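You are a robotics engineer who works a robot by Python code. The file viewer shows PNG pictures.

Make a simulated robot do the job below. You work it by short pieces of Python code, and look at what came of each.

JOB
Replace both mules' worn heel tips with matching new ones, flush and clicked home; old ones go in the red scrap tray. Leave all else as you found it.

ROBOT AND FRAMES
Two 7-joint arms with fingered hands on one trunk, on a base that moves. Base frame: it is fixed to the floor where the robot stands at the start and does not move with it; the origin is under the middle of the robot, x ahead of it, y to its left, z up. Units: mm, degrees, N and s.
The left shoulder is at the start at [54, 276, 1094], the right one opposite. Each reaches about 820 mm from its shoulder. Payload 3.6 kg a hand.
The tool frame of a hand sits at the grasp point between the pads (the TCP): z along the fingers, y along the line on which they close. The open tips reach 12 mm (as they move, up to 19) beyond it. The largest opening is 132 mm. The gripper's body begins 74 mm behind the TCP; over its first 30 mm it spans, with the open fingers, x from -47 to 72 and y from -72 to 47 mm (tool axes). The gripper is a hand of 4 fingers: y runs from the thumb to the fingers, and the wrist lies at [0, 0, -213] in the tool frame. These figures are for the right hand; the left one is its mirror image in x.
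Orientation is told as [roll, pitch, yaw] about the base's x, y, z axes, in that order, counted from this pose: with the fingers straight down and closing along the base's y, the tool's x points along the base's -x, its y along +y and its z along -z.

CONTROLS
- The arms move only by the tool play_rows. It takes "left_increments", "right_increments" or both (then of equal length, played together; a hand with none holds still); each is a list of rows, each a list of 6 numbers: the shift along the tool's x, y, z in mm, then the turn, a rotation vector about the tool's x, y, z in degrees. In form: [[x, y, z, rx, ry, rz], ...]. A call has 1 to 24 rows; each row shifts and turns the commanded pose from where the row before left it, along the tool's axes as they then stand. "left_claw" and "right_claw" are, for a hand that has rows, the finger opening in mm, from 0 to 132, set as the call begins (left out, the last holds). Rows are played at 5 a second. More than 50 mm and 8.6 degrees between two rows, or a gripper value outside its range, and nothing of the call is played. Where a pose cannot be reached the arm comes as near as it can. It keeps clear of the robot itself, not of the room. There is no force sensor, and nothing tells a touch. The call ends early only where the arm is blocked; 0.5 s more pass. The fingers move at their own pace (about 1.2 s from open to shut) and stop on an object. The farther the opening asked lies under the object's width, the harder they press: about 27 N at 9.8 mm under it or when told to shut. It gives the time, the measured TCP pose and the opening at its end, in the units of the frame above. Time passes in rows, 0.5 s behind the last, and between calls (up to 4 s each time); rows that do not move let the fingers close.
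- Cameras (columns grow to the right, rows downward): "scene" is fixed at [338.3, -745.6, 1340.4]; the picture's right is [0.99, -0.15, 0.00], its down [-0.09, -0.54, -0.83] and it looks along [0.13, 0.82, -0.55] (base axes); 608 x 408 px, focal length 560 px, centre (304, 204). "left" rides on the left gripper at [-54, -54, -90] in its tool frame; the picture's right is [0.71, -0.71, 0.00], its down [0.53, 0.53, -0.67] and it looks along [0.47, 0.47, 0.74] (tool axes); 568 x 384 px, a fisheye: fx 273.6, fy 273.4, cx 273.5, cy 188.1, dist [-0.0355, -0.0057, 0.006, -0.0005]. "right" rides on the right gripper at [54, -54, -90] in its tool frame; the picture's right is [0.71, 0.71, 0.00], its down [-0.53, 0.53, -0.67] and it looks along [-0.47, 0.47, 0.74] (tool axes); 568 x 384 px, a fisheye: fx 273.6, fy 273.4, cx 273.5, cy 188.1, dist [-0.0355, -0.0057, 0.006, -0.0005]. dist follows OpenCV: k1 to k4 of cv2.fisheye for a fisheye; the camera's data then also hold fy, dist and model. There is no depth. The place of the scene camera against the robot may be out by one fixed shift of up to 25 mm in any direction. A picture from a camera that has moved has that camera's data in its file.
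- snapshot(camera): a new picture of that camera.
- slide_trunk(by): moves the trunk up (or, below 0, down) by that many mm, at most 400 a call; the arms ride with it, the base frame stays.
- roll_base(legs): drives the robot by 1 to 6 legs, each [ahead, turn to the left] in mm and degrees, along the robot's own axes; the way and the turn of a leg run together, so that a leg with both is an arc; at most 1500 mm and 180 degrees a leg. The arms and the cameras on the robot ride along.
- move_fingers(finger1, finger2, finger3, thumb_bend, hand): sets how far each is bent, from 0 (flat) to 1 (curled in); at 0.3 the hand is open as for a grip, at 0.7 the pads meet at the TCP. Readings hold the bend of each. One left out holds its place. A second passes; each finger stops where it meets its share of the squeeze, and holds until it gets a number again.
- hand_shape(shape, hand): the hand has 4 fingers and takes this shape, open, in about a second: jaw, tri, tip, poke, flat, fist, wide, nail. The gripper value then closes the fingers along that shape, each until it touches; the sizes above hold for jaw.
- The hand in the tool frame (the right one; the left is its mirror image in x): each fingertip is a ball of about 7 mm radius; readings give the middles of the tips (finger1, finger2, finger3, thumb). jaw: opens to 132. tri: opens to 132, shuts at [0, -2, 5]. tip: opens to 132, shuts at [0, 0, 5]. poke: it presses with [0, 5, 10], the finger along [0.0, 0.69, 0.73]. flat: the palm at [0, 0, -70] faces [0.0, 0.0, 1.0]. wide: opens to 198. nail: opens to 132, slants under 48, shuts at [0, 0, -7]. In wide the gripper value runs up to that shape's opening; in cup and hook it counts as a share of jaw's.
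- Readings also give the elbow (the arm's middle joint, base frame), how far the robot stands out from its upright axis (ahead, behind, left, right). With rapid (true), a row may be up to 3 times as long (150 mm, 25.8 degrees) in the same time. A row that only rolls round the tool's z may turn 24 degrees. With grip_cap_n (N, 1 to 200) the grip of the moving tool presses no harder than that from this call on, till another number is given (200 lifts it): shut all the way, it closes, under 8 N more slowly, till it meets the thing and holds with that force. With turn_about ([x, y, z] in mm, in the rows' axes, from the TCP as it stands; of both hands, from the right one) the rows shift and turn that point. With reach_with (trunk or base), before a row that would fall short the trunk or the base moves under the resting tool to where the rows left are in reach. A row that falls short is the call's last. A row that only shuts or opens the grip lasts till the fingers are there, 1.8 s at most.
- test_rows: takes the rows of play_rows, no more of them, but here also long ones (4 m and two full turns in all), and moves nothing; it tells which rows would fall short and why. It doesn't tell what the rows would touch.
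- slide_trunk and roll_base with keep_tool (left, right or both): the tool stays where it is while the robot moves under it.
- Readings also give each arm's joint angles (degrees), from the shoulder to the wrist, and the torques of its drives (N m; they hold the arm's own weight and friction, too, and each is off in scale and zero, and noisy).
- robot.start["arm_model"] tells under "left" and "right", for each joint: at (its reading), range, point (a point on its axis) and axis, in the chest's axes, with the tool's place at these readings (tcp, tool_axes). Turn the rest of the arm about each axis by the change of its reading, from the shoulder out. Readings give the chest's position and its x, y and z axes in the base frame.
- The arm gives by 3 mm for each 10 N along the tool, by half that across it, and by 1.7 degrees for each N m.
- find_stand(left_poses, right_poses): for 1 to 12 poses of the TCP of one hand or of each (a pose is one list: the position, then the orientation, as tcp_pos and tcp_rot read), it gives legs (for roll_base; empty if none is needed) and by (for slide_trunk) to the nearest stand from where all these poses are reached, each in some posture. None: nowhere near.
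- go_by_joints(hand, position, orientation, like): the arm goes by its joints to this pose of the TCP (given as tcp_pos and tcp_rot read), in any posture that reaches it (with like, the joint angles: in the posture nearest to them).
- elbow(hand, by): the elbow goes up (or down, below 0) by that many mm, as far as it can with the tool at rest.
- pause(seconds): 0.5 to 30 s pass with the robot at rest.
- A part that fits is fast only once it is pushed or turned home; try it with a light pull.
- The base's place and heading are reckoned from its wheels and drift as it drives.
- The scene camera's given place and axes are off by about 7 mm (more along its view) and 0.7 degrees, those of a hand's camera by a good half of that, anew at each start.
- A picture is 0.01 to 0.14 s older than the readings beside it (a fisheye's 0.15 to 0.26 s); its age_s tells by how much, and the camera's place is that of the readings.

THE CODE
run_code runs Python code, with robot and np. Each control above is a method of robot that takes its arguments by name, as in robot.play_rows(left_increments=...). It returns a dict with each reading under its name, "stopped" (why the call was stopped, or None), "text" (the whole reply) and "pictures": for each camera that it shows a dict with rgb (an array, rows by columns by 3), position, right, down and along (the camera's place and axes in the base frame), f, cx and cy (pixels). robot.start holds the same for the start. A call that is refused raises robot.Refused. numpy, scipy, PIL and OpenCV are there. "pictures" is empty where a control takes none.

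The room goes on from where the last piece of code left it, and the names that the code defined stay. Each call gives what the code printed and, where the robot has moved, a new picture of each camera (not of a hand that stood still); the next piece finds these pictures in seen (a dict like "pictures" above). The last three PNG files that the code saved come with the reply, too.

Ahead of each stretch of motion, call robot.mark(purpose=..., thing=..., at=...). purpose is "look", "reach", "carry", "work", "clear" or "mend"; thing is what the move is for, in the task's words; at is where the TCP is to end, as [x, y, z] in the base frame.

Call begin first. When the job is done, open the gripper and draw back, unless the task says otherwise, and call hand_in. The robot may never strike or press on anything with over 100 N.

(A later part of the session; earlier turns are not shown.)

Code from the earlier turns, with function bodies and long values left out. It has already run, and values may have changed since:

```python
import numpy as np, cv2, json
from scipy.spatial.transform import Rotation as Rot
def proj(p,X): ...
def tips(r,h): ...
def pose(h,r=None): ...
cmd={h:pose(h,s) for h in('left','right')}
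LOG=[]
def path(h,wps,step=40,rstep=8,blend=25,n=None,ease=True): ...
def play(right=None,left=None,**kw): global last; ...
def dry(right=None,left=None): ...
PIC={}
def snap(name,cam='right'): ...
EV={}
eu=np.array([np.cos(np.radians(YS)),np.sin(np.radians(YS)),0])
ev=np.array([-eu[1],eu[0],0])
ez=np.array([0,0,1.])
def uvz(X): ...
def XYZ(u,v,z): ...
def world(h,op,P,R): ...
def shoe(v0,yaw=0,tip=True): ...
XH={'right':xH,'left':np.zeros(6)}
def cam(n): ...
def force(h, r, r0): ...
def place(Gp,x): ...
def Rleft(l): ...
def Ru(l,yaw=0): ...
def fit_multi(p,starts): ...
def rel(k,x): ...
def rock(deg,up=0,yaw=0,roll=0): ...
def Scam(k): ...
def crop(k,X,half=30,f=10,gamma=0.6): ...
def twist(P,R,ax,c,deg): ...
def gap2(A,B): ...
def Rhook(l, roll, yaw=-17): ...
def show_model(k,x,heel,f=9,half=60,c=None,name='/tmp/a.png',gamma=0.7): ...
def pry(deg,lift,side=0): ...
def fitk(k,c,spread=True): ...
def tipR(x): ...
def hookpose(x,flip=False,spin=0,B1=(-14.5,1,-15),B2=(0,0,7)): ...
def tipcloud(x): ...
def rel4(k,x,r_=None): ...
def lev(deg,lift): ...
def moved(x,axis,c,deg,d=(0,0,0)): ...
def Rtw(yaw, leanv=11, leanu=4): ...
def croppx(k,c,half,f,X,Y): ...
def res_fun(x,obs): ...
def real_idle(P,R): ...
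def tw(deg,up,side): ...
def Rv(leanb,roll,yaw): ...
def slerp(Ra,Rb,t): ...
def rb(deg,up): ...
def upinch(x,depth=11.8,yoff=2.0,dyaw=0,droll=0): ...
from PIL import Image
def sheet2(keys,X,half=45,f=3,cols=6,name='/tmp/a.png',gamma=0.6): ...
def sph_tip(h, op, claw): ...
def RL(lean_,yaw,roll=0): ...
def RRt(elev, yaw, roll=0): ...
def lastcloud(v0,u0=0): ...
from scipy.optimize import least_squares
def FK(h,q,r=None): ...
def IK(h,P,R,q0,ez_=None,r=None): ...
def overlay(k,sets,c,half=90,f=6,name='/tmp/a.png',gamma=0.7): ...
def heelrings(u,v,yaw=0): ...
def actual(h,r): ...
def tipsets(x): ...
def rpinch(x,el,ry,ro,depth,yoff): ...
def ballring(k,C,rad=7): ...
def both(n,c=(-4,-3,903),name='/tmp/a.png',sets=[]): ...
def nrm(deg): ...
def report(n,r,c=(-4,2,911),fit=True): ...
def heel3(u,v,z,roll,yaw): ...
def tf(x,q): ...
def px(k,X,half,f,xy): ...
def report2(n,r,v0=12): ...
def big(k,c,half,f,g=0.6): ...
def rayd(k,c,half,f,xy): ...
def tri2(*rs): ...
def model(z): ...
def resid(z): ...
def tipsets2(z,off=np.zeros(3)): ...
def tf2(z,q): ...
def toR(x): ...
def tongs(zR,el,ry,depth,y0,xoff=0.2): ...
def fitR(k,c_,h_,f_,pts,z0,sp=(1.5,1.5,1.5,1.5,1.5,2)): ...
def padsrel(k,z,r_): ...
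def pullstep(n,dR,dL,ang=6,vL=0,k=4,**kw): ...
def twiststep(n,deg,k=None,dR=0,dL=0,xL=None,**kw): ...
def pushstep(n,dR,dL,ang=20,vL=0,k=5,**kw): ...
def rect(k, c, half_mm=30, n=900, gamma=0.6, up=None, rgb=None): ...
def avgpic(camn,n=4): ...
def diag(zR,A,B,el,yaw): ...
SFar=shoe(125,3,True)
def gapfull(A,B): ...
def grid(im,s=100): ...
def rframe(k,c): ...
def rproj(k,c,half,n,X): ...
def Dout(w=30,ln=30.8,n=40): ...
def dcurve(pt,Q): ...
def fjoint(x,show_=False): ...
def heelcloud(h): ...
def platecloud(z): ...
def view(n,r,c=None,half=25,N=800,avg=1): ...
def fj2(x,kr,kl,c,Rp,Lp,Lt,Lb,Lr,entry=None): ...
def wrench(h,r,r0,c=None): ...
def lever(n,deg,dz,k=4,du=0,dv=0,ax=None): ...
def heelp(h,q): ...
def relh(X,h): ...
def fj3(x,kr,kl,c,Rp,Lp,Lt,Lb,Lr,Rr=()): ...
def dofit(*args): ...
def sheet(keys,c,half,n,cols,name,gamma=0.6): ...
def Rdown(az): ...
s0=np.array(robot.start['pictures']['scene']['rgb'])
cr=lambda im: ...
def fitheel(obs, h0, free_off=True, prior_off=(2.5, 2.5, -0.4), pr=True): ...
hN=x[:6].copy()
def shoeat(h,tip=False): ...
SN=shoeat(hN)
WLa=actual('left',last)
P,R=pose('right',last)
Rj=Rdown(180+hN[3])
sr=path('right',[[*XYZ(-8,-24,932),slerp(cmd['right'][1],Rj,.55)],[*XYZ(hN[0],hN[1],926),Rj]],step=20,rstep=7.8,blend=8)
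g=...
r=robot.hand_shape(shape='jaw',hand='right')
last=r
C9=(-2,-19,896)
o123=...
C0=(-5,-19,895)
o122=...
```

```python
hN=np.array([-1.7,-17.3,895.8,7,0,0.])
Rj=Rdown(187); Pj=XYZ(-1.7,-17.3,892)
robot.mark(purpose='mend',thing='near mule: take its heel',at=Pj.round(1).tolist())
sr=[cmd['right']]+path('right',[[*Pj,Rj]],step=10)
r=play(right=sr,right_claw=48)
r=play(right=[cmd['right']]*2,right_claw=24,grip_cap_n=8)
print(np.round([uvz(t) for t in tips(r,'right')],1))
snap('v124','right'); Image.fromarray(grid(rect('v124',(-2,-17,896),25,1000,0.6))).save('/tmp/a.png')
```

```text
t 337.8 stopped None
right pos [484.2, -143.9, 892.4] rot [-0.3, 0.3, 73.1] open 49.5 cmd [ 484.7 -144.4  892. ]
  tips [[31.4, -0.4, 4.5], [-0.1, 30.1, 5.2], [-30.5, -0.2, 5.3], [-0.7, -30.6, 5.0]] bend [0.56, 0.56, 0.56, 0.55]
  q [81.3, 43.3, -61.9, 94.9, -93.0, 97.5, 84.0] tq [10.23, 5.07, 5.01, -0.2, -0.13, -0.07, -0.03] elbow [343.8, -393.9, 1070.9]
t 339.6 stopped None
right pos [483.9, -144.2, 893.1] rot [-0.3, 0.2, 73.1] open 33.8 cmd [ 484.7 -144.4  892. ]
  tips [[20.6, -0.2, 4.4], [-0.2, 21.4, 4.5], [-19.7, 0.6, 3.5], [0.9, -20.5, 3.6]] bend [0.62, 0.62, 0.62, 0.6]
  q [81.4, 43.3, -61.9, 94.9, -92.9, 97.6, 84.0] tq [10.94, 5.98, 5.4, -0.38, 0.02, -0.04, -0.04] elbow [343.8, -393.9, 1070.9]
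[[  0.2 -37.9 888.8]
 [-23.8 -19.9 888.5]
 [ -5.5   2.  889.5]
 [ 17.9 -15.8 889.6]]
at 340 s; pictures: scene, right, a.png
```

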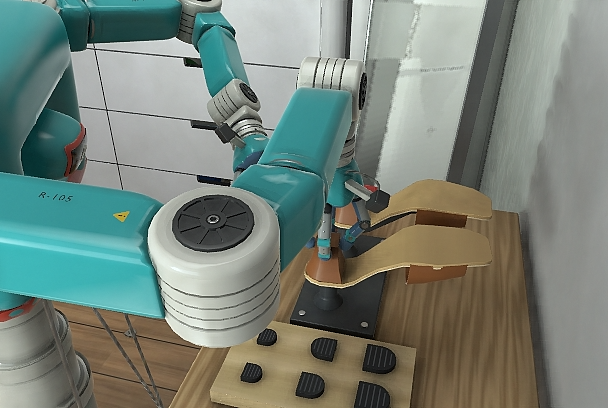

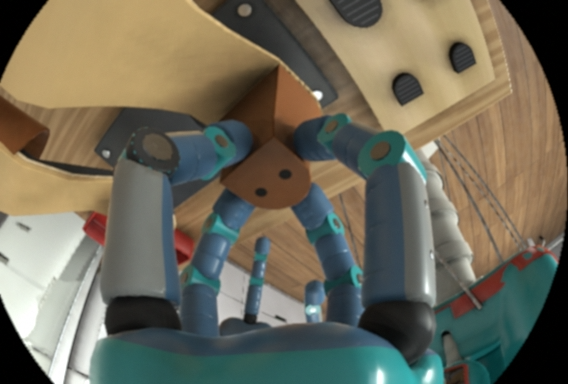

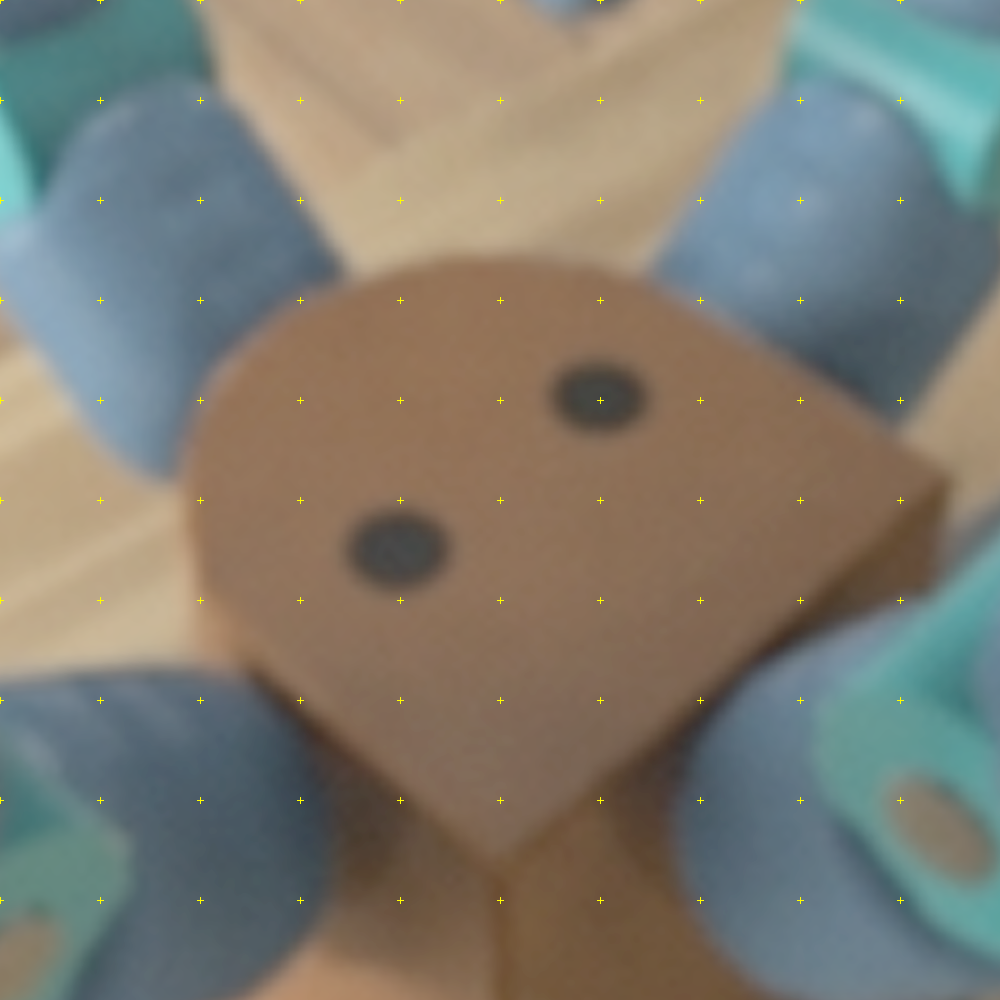

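```python
Pc,Rc=cmd['right']; cT=XYZ(145,0.7,890)
ts=np.cumsum([.5,1,1,1,.5])/4
sr=[]
for t in ts:
    P_,R_=twist(Pc,Rc,ez,cT,-7.2*t); sr.append((P_+eu*2.5*t+ez*(1.2*np.sin(np.pi*t)),R_))
robot.mark(purpose='mend',thing='near mule: slide it back onto the middle of its last',at=sr[-1][0].round(1).tolist())
r=play(right=sr)
snap('v125','right'); snap('L125','left'); snap('s125','scene')
Image.fromarray(np.hstack([cr(s0),cr(cam('s125')['rgb'])])).save('/tmp/c.png')
Image.fromarray(cam('L125')['rgb'][:200,60:360]).resize((1200,800),Image.LANCZOS).save('/tmp/b.png')
print(np.round([uvz(t) for t in tips(r,'right')],1))
```

```text
t 341.0 stopped None
right pos [493.4, -127.8, 892.5] rot [0.0, 0.3, 65.9] open 33.8 cmd [ 493.5 -128.1  892. ]
  tips [[20.6, -0.2, 4.4], [-0.2, 21.4, 4.5], [-19.7, 0.6, 3.5], [0.9, -20.5, 3.6]] bend [0.62, 0.62, 0.62, 0.6]
  q [82.7, 40.0, -62.4, 90.7, -93.3, 97.7, 90.4] tq [10.78, 5.93, 5.44, -0.15, -0.02, -0.05, 0.0] elbow [350.8, -378.3, 1073.2]
[[ -0.4 -19.2 888.2]
 [-21.9   1.6 888. ]
 [ -1.1  21.1 888.9]
 [ 20.    0.5 888.9]]
at 341 s; pictures: scene, right, c.png, b.png
```

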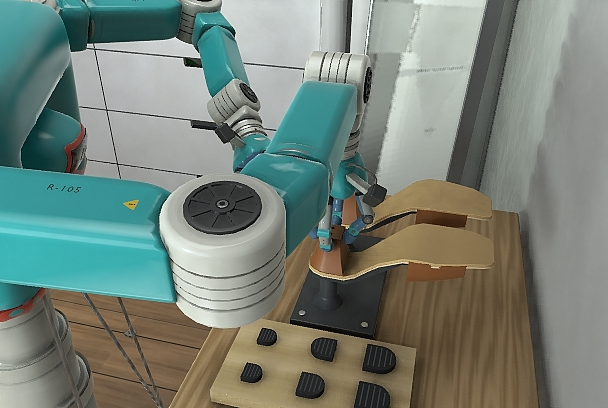

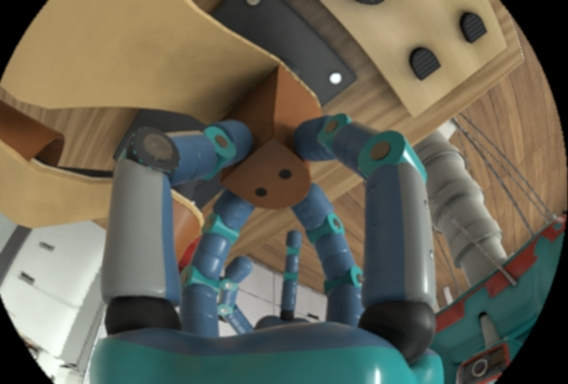

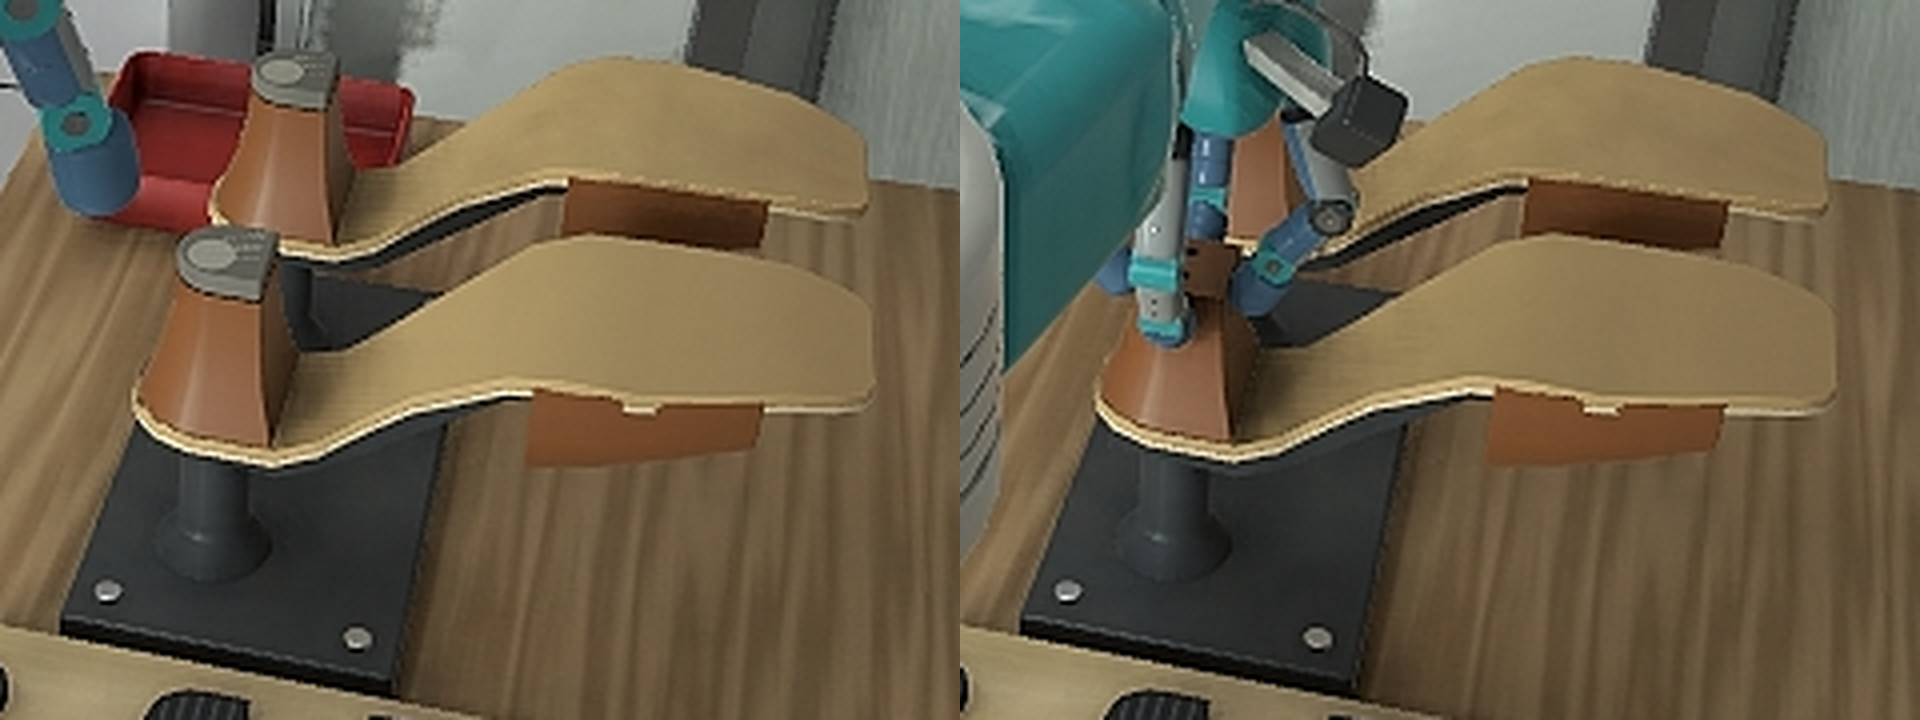

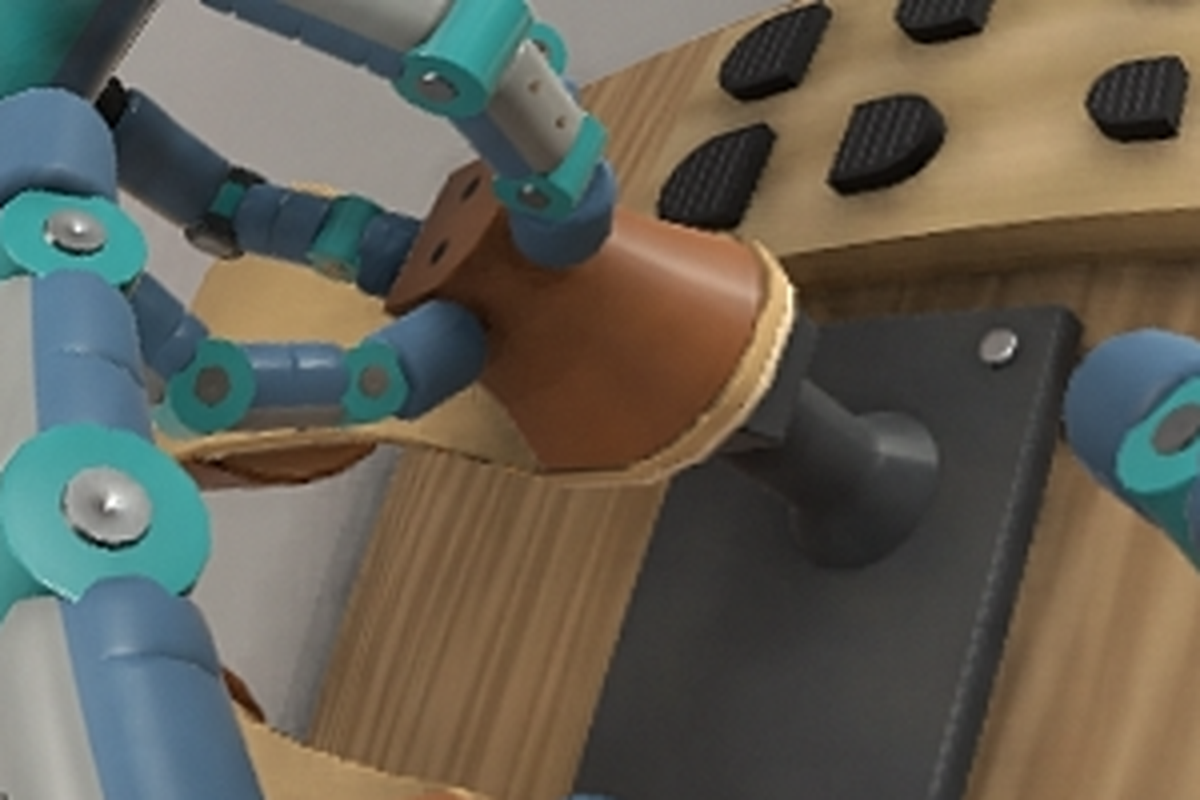

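```python
hN=np.array([-0.7,0.9,895.8,0,0,0.]); SN=shoeat(hN)
R0j=Rdown(180)
Pc,Rc=cmd['right']
sr=[cmd['right']]+path('right',[[*XYZ(0,1,925),R0j],[*XYZ(8,-62,922),R0j],[*XYZ(15.5,-105.7,870),R0j],[*XYZ(15.5,-105.7,815),R0j]],step=26,blend=16)
g=[gap2(world('right',[50]*4,*q),SN)[0] for q in sr]; print(len(sr),g, dry(right=sr))
assert min(g[2:])>3
robot.mark(purpose='reach',thing='new medium heel tip for the near mule',at=sr[-1][0].round(1).tolist())
r=play(right=sr,right_claw=50)
snap('v126','right'); snap('L126','left')
C9=(15.5,-105.7,790)
Image.fromarray(grid(rect('v126',C9,30,1000,0.45,rgb=avgpic('right',4)))).save('/tmp/a.png')
Image.fromarray(grid(rect('L126',C9,30,1000,0.45,rgb=avgpic('left',4)))).save('/tmp/b.png')
```

```text
11 [8.5, 10.4, 15.8, 17.0, 13.7, 19.7, 26.5, 28.1, 28.1, 23.3, 18.1] True
t 344.5 stopped None
right pos [462.5, -232.0, 817.2] rot [0.0, 0.3, 65.9] open 48.9 cmd [ 464.5 -232.2  815. ]
  tips [[30.7, 0.1, 4.7], [-0.3, 31.8, 4.9], [-31.6, -0.4, 5.1], [-0.1, -30.5, 5.9]] bend [0.55, 0.55, 0.55, 0.55]
  q [68.2, 55.6, -62.7, 104.3, -98.6, 90.0, 85.2] tq [9.6, 6.37, 5.02, 0.12, -0.09, -0.02, 0.0] elbow [297.3, -467.3, 1033.9]
at 345 s; pictures: scene, right, a.png, b.png
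```

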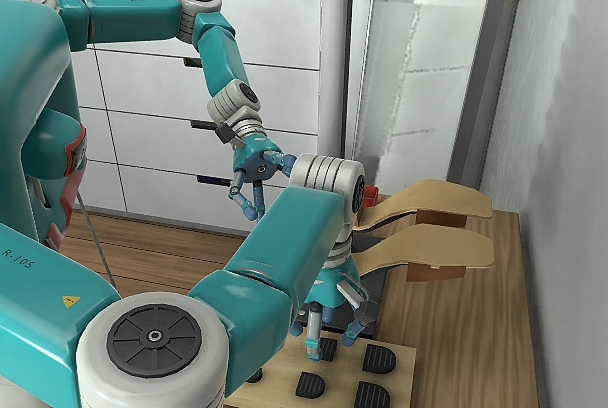

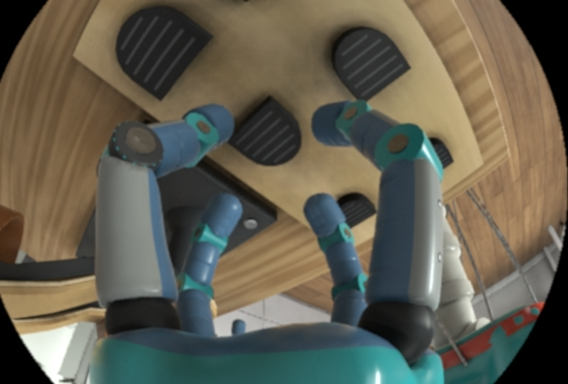

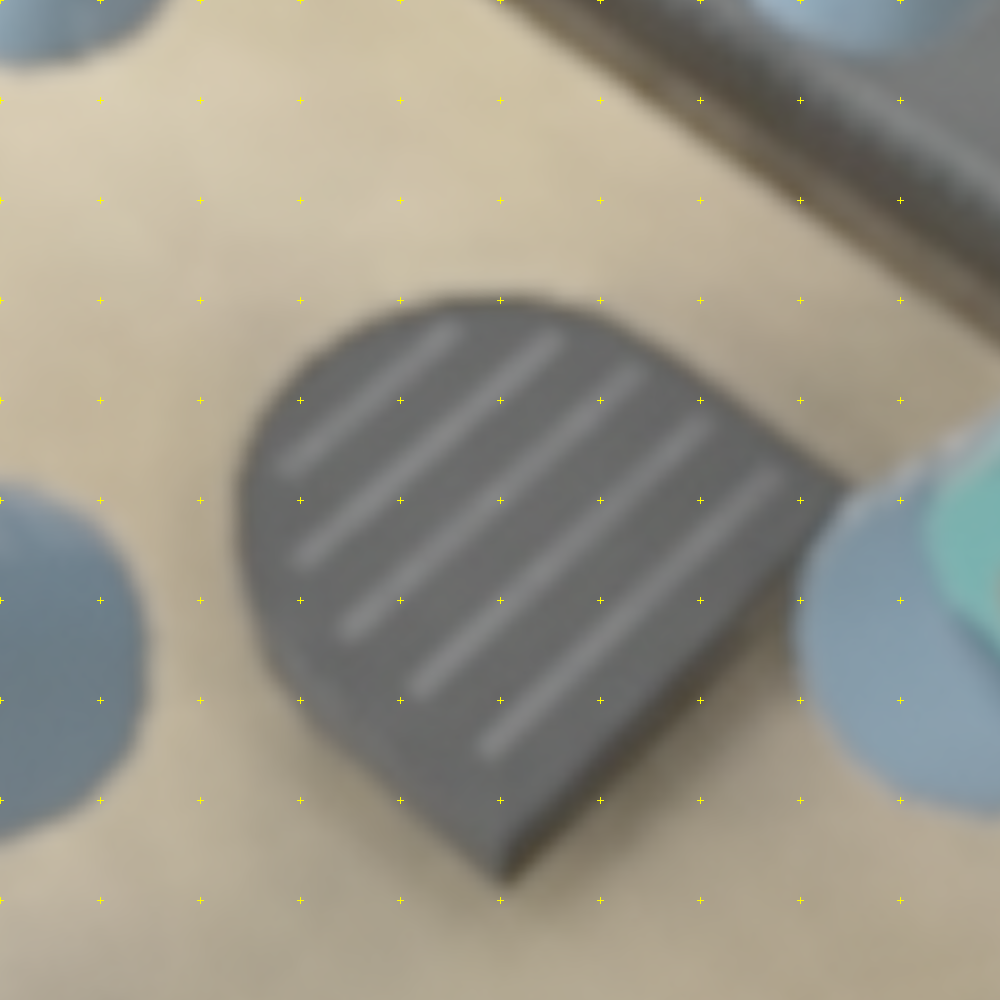

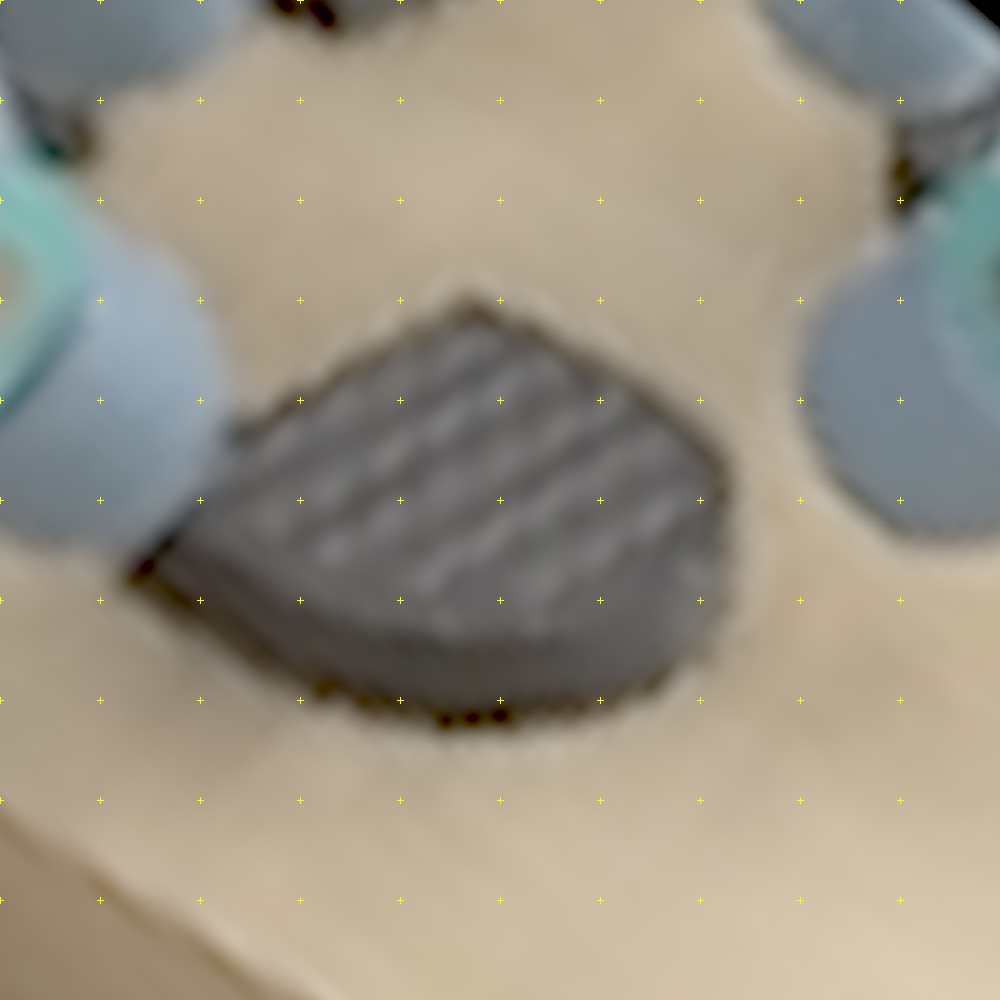

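```python
def rray(k,c,half,xy,n=1000):
    C,d,rt,dn,D=rframe(k,c); v=d*D+rt*(xy[0]/(n-1)*2-1)*half+dn*(xy[1]/(n-1)*2-1)*half
    return C,v/np.linalg.norm(v)
def rback(k,c,half,xy,z):
    C,v=rray(k,c,half,xy); return uvz(C+v*(z-C[2])/v[2])
S_=[((280,475),(457,322)),((295,568),(562,333)),((340,638),(643,367)),((412,697),(710,420)),((482,757),(783,468))]
for a,b in S_: print((rback('v126',C9,30,a,790.5)-C9).round(1),(rback('v126',C9,30,b,790.5)-C9).round(1))
for nm,xy,z in (('nfb',(505,887),783.5),('nft',(505,845),790.5),('fft',(853,488),790.5),('rear',(300,362),790.5),('rim',(480,290),790.5),('far side',(750,415),790.5),('near side bottom',(400,808),783.5),('front bottom',(650,732),783.5),('left',(235,500),790)):
    print(nm,(rback('v126',C9,30,xy,z)-C9).round(1))
for nm,xy,z in (('nft',(470,295),790.5),('ffb',(122,577),783.5),('rear bottom',(480,725),783.5)): print('L',nm,(rback('L126',C9,30,xy,z)-C9).round(1))
```

```text
[-10.6  -8.    0.5] [-10.7   7.5   0.5]
[ -5.3 -11.9   0.5] [-5.3 11.4  0.5]
[ -0.1 -13.4   0.5] [ 0.1 12.9  0.5]
[  5.6 -13.2   0.5] [ 5.7 12.8  0.5]
[ 11.1 -13.2   0.5] [11.1 13.1  0.5]
nfb [ 15.4 -15.9  -6.5]
nft [ 15.7 -16.2   0.5]
fft [15.1 14.9  0.5]
rear [-15.7  -1.4   0.5]
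rim [-11.4  10.3   0.5]
far side [ 7.2 14.7  0.5]
near side bottom [  7.5 -16.5  -6.5]
front bottom [15.  -2.8 -6.5]
left [-11.6 -10.9   0. ]
L nft [ 17.6 -15.1   0.5]
L ffb [17.3 15.2 -6.5]
L rear bottom [-9.2 10.9 -6.5]
at 345 s; pictures: none, as the robot has not moved
```

```python
Pm1=XYZ(16.3,-105.7,792.5)
robot.mark(purpose='reach',thing='new medium heel tip for the near mule',at=Pm1.round(1).tolist())
r=play(right=path('right',[[*Pm1,R0j]],step=8),right_claw=42)
print(np.round([uvz(t) for t in tips(r,'right')],1),uvz(pose('right',r)[0]).round(1),force('right',r,LOG[-2]))
snap('v127','right'); snap('L127','left')
a=rect('v127',C9,30,800,0.45); b=rect('L127',C9,30,800,0.45,rgb=avgpic('left',3))
Image.fromarray(np.hstack([a,b])).save('/tmp/a.png')
```

```text
t 345.8 stopped None
right pos [466.1, -232.4, 794.6] rot [-0.1, 0.2, 65.9] open 42.5 cmd [ 465.2 -232.5  792.5]
  tips [[26.5, 0.7, 5.9], [-1.2, 26.9, 5.3], [-27.2, 0.3, 5.3], [0.3, -26.5, 5.6]] bend [0.58, 0.58, 0.58, 0.57]
  q [66.5, 54.4, -64.0, 102.7, -100.9, 88.0, 84.3] tq [8.59, 5.86, 4.46, 0.0, -0.13, -0.2, -0.01] elbow [295.7, -464.9, 1026.6]
[[  16.4 -131.8  788.8]
 [  -9.8 -104.   789.2]
 [  16.8  -78.1  789.2]
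 [  43.6 -105.6  789. ]] [  17.1 -105.2  794.6] [ 0.2  0.9 -2.8]
at 346 s; pictures: scene, right, a.png
```

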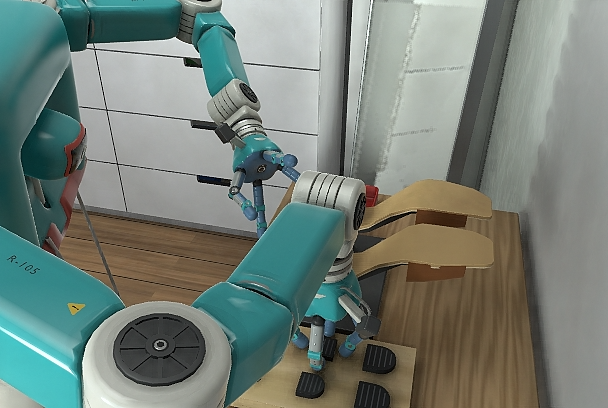

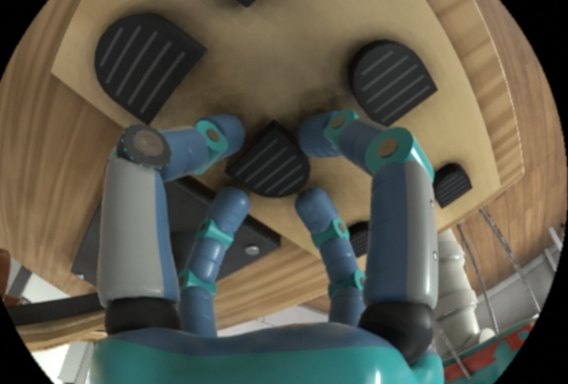

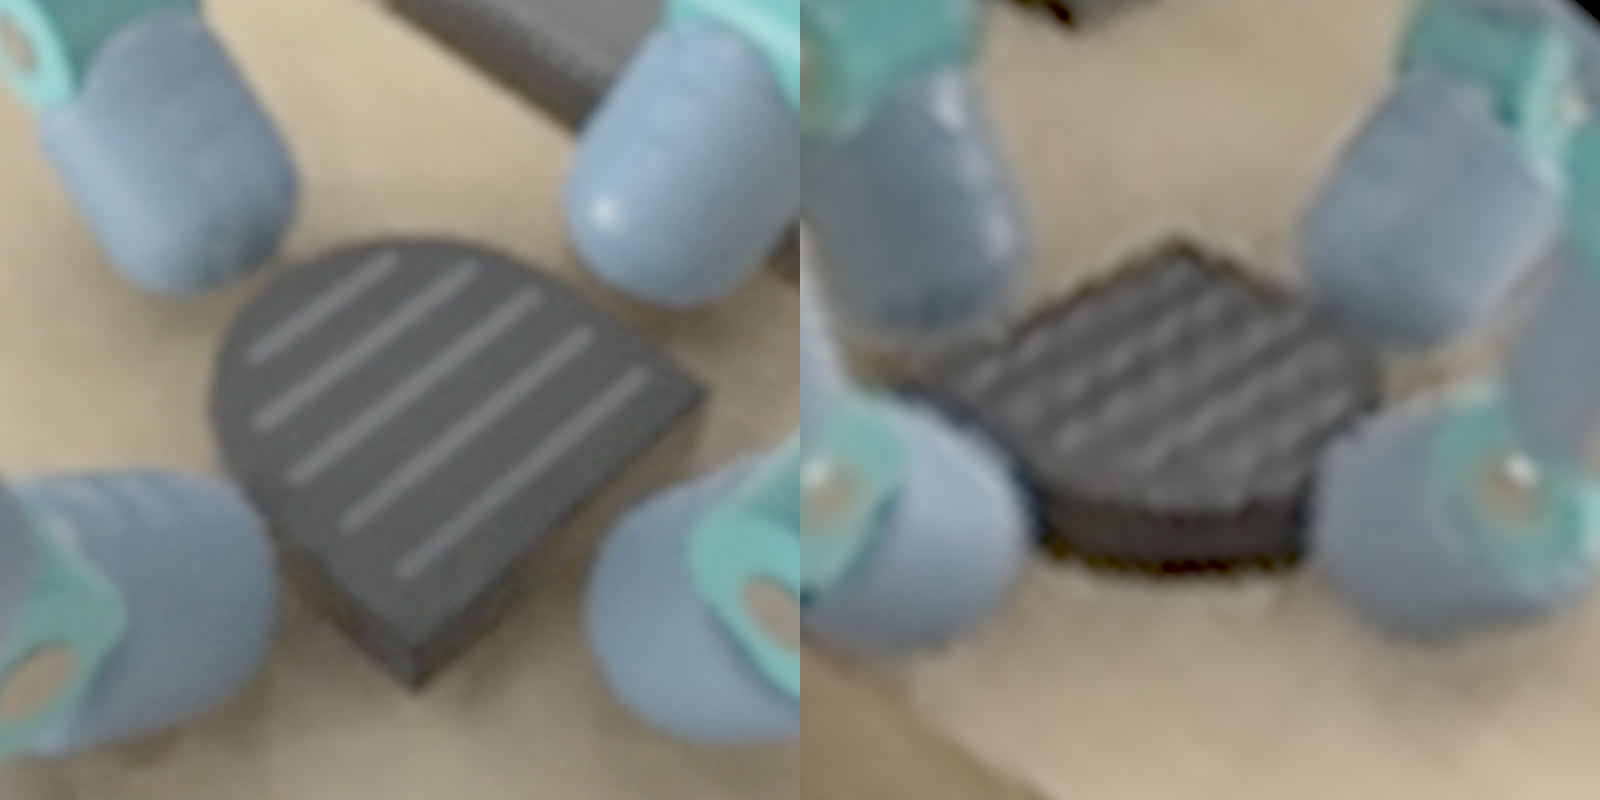

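```python
from scipy.special import erf
from scipy.ndimage import map_coordinates, gaussian_filter
SX=np.array([-10.9,-5.45,0,5.45,10.9]); SL=np.array([7.75,11.65,13.1,13.1,13.1])
gx,gy=np.meshgrid(np.arange(-14,14.01,.4),np.arange(-14.4,14.41,.4))
mk=(gx>0)|(np.hypot(gx,gy)<14.5)
GN=np.c_[gx[mk],gy[mk],np.zeros(mk.sum())]
def ridge(sig,sc=1):
    v=0
    for x0,L in zip(SX*sc,SL*sc): v=v+np.exp(-(GN[:,0]-x0)**2/(2*sig**2))*0.5*(erf((L-GN[:,1])/(sig*1.2))+erf((L+GN[:,1])/(sig*1.2)))
    return v
def gray(k): 
    p=cam(k); return np.array(PIC[k].get('avg',p['rgb']),float).mean(2)
def stripe_res(k,x,sig=0.6,sc=1,off=0,keep=None,g=None):
    p=cam(k); g=gray(k) if g is None else g
    q=np.array(proj(p,place(GN,x)+off)); v=map_coordinates(g,[q[:,1],q[:,0]],order=3,mode='nearest',prefilter=False)
    A=np.c_[ridge(sig,sc),np.ones(len(GN)),GN[:,:2]/15,(GN[:,:2]/15)**2,GN[:,0]*GN[:,1]/225]
    if keep is not None: A=A[keep]; v=v[keep]
    c=np.linalg.lstsq(A,v,rcond=None)[0]
    return (v-A@c)/max(c[0],1.0)
def fitnew(keys,x0,sig=0.6,sc=1,w=(30,30,30,5,5,30),keep=None):
    gs=[gray(k) for k in keys]; x0=np.array(x0,float); x=x0.copy()
    for sg,gg in ((1.2,[gaussian_filter(g,1.8) for g in gs]),(sig,gs)):
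        f=lambda x: np.r_[np.concatenate([stripe_res(k,x,sg,sc,keep=keep,g=g) for k,g in zip(keys,gg)]),(x-x0)/np.array(w)]
        s=least_squares(f,x,loss='soft_l1',f_scale=.15,x_scale=[1,1,1,3,3,3]); x=s.x
    return x,float(np.std(s.fun))
def snapa(name,camn,n=4):
    p=snap(name,camn); p['avg']=avgpic(camn,n); return p
PIC['v127']['avg']=avgpic('right',4)
for ks in (['v126'],['v127'],['v126','v127']): print(ks,*[np.round(v,2) for v in fitnew(ks,[15.5,-105.9,790.5,0,0,0])])
```

```text
['v126'] [  15.38 -105.81  790.18   -1.9    -0.31    0.83] 0.09
['v127'] [  16.04 -104.    791.11   -1.96   -0.42    1.33] 0.08
['v126', 'v127'] [  14.87 -104.42  788.95   -5.47    1.58    2.6 ] 0.14
at 346 s; pictures: none, as the robot has not moved
```

```python
def inhand(k,x,h='right'):
    P,R=pose(h,PIC[k]['r']); return ((XYZ(*x[:3])-P)@R).round(2),np.degrees(Rot.from_matrix((R@np.array([[0,-1,0],[-1,0,0],[0,0,-1.]]).T).T@tipR(x)).as_rotvec()).round(1)
Pc,Rc=cmd['right']
robot.mark(purpose='reach',thing='new medium heel tip: grip it',at=Pc.round(1).tolist())
r=play(right=[(Pc-0.6*eu+0.6*ev,Rc)]*2,right_claw=20,grip_cap_n=12)
snapa('v128','right',3); x,e=fitnew(['v128'],[16,-104.5,791,0,0,1]); print(x.round(1),e,inhand('v128',x))
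Image.fromarray(rect('v128',C9,30,800,0.45)).save('/tmp/a.png')
```

```text
t 346.6 stopped None
right pos [465.2, -231.9, 794.1] rot [0.0, 0.3, 65.9] open 32.4 cmd [ 464.9 -231.7  792.5]
  tips [[21.1, -0.3, 3.8], [0.0, 20.0, 3.7], [-19.3, -0.2, 4.6], [-0.2, -20.1, 3.6]] bend [0.62, 0.62, 0.63, 0.61]
  q [66.4, 54.3, -64.0, 102.8, -100.9, 88.0, 84.4] tq [9.1, 6.1, 4.96, 0.36, -0.05, -0.11, -0.04] elbow [295.7, -464.9, 1026.6]
[ 12.6 -97.8 782.3 -61.1  37.8   7. ] 5.4753640344151995 (array([-7.38,  3.42, 11.76]), array([-60.9,  37.7,   7.2]))
at 347 s; pictures: scene, right, a.png
```

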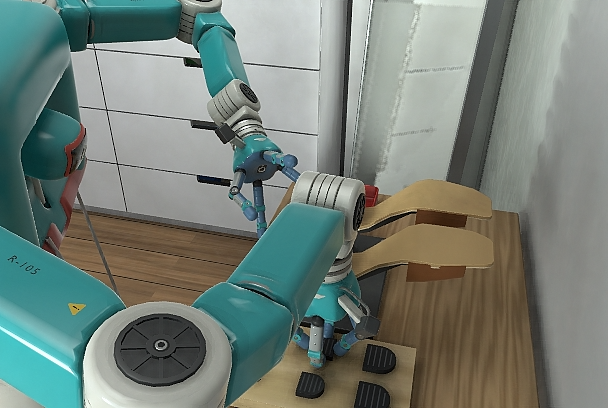

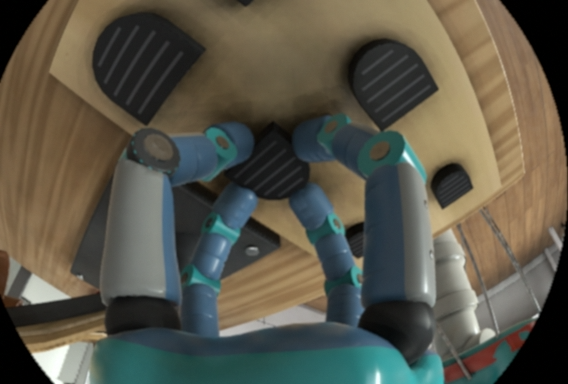

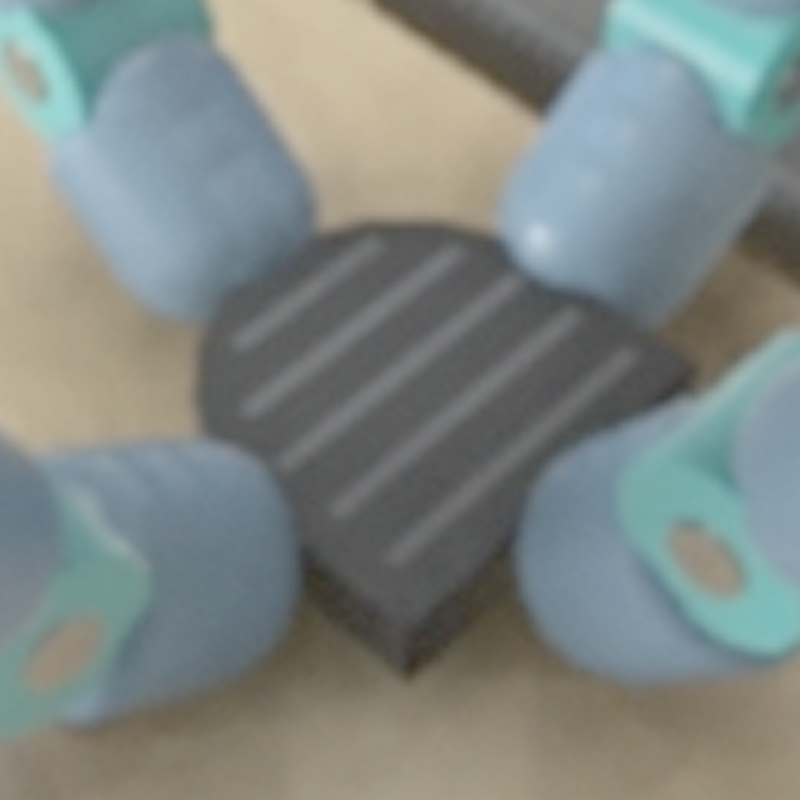

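```python
KP=np.min([np.hypot(GN[:,0]-a,GN[:,1]-b) for a,b in ((18,0),(-18,0),(0,18),(0,-18))],0)>8
def fitnew(keys,x0,sig=0.6,sc=1,w=(3,3,3,3,3,5),keep=KP,spread=(-1.5,0,1.5)):
    gs=[gray(k) for k in keys]; x0=np.array(x0,float); best=None
    f=lambda x: np.r_[np.concatenate([stripe_res(k,x,sig,sc,keep=keep,g=g) for k,g in zip(keys,gs)]),(x-x0)/np.array(w)*0.3]
    for du in spread:
        s=least_squares(f,x0+np.r_[du,0,0,0,0,0],loss='soft_l1',f_scale=.15,x_scale=[1,1,1,3,3,3],max_nfev=40)
        if best is None or s.cost<best.cost: best=s
    return best.x,round(float(np.std(best.fun)),3)
x,e=fitnew(['v128'],[15.5,-104,791,0,0,1]); print(x.round(1),e,inhand('v128',x))
Pc,Rc=cmd['right']; rprev=last
robot.mark(purpose='carry',thing='new medium heel tip for the near mule',at=(Pc+ez*22).round(1).tolist())
r=play(right=[(Pc+ez*d,Rc) for d in (4,11,18,22)])
print(force('right',r,rprev))
snapa('v129','right',3); snapa('L129','left',3); c=uvz(pose('right',r)[0]); x,e=fitnew(['v129'],[c[0],c[1],c[2]-3.5,0,0,1]); print(x.round(1),e,inhand('v129',x))
cc=(15.5,-105.7,803)
Image.fromarray(np.hstack([rect('v129',cc,35,800,0.45),rect('L129',cc,35,800,0.45,rgb=PIC['L129']['avg'])])).save('/tmp/a.png')
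```

```text
[  15.1 -104.5  792.5   -1.7   -0.4    1.7] 0.094 (array([-0.69,  0.94,  1.59]), array([-1.4, -0.4,  1.8]))
t 347.9 stopped None
right pos [464.5, -232.0, 816.5] rot [0.0, 0.2, 65.9] open 31.4 cmd [ 464.9 -231.7  814.5]
  tips [[21.1, -0.3, 3.8], [0.0, 20.0, 3.7], [-18.9, 0.6, 3.4], [-0.2, -20.1, 3.6]] bend [0.62, 0.62, 0.63, 0.61]
  q [68.3, 55.3, -62.7, 103.7, -98.7, 90.1, 84.8] tq [9.01, 5.91, 4.91, 0.14, -0.21, -0.13, 0.04] elbow [297.7, -466.8, 1036.4]
[ 0.6  0.2 -0.7]
[  15.6 -104.5  814.9   -2.2   -0.5    2.1] 0.097 (array([-1.09, -0.13,  1.57]), array([-2. , -0.5,  2.2]))
at 348 s; pictures: scene, right, a.png
```

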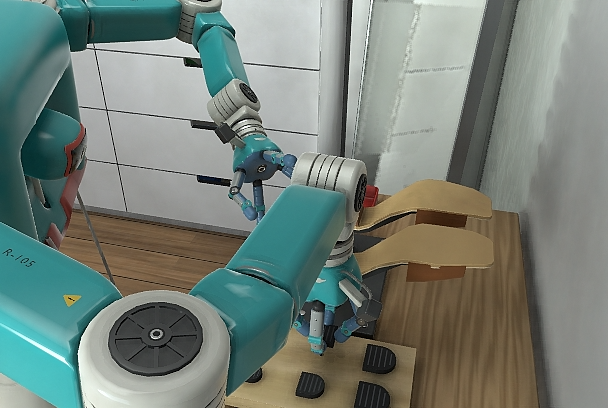

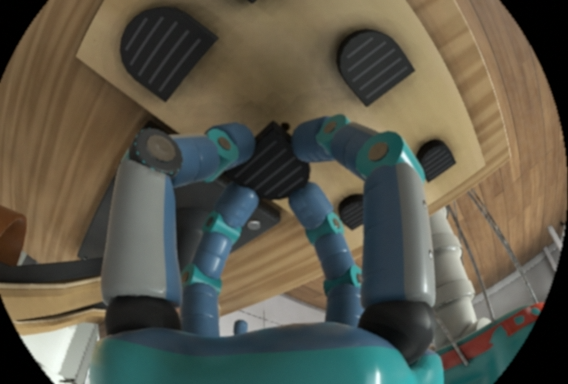

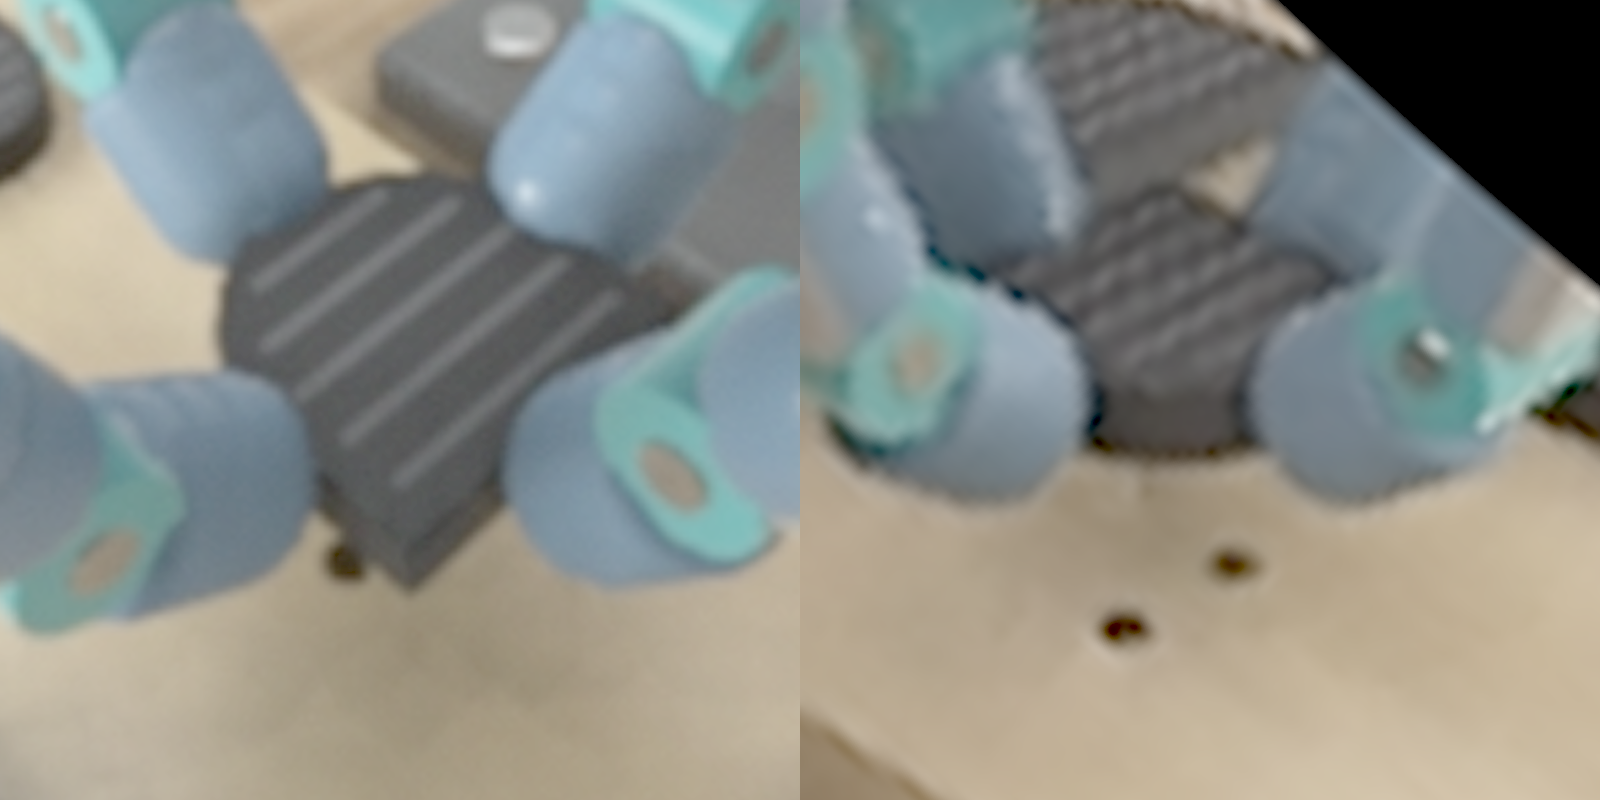

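```python
Rj=Rdown(178.5)
sr=path('right',[[*XYZ(14,-102,880),R0j],[*XYZ(7,-62,936),R0j],[*XYZ(-0.5,-4,936),Rj],[*XYZ(-0.5,0,925),Rj]],step=28,blend=18)
def tipsph(P,R): return np.c_[np.array([P+R@np.array(q) for q in ((7,0,18),(-7,0,18),(15,0,7),(-15,0,7),(0,15,7),(0,-15,7))]),np.full(6,2.5)]
g=[min(gap2(world('right',[26]*4,*q),SN)[0],gap2(tipsph(*q),SN)[0]) for q in sr]; print(len(sr),g, dry(right=sr))
assert min(g)>5
robot.mark(purpose='carry',thing='new medium heel tip for the near mule',at=sr[-1][0].round(1).tolist())
r=play(right=sr)
snapa('v130','right',4); snapa('L130','left',4); c=uvz(pose('right',r)[0]); x,e=fitnew(['v130'],[c[0],c[1],c[2]-1.6,-2,0,0]); print(x.round(1),e,inhand('v130',x))
cc=(0,1,906)
Image.fromarray(grid(rect('v130',cc,30,1000,0.5,rgb=PIC['v130']['avg']))).save('/tmp/a.png')
Image.fromarray(grid(rect('L130',cc,25,1000,0.5,rgb=PIC['L130']['avg']))).save('/tmp/b.png')
```

```text
9 [26.5, 30.4, 33.1, 36.4, 36.2, 31.5, 20.7, 15.6, 9.5] True
t 350.2 stopped None
right pos [491.8, -128.8, 927.0] rot [-0.2, -0.2, 64.5] open 31.5 cmd [ 492.8 -129.1  925. ]
  tips [[21.1, -0.3, 3.8], [0.0, 20.0, 3.7], [-18.9, 0.6, 3.4], [-0.2, -20.1, 3.6]] bend [0.62, 0.62, 0.63, 0.61]
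  q [85.3, 40.7, -60.4, 90.6, -90.8, 100.4, 92.1] tq [10.19, 5.84, 5.26, -0.2, -0.13, -0.14, -0.06] elbow [350.5, -377.1, 1090.0]
[ -2.3   1.2 924.6  -1.9  -0.3   0.8] 0.091 (array([-1.37,  0.74,  2.42]), array([-2. , -0.1,  2.3]))
at 350 s; pictures: scene, right, a.png, b.png
```

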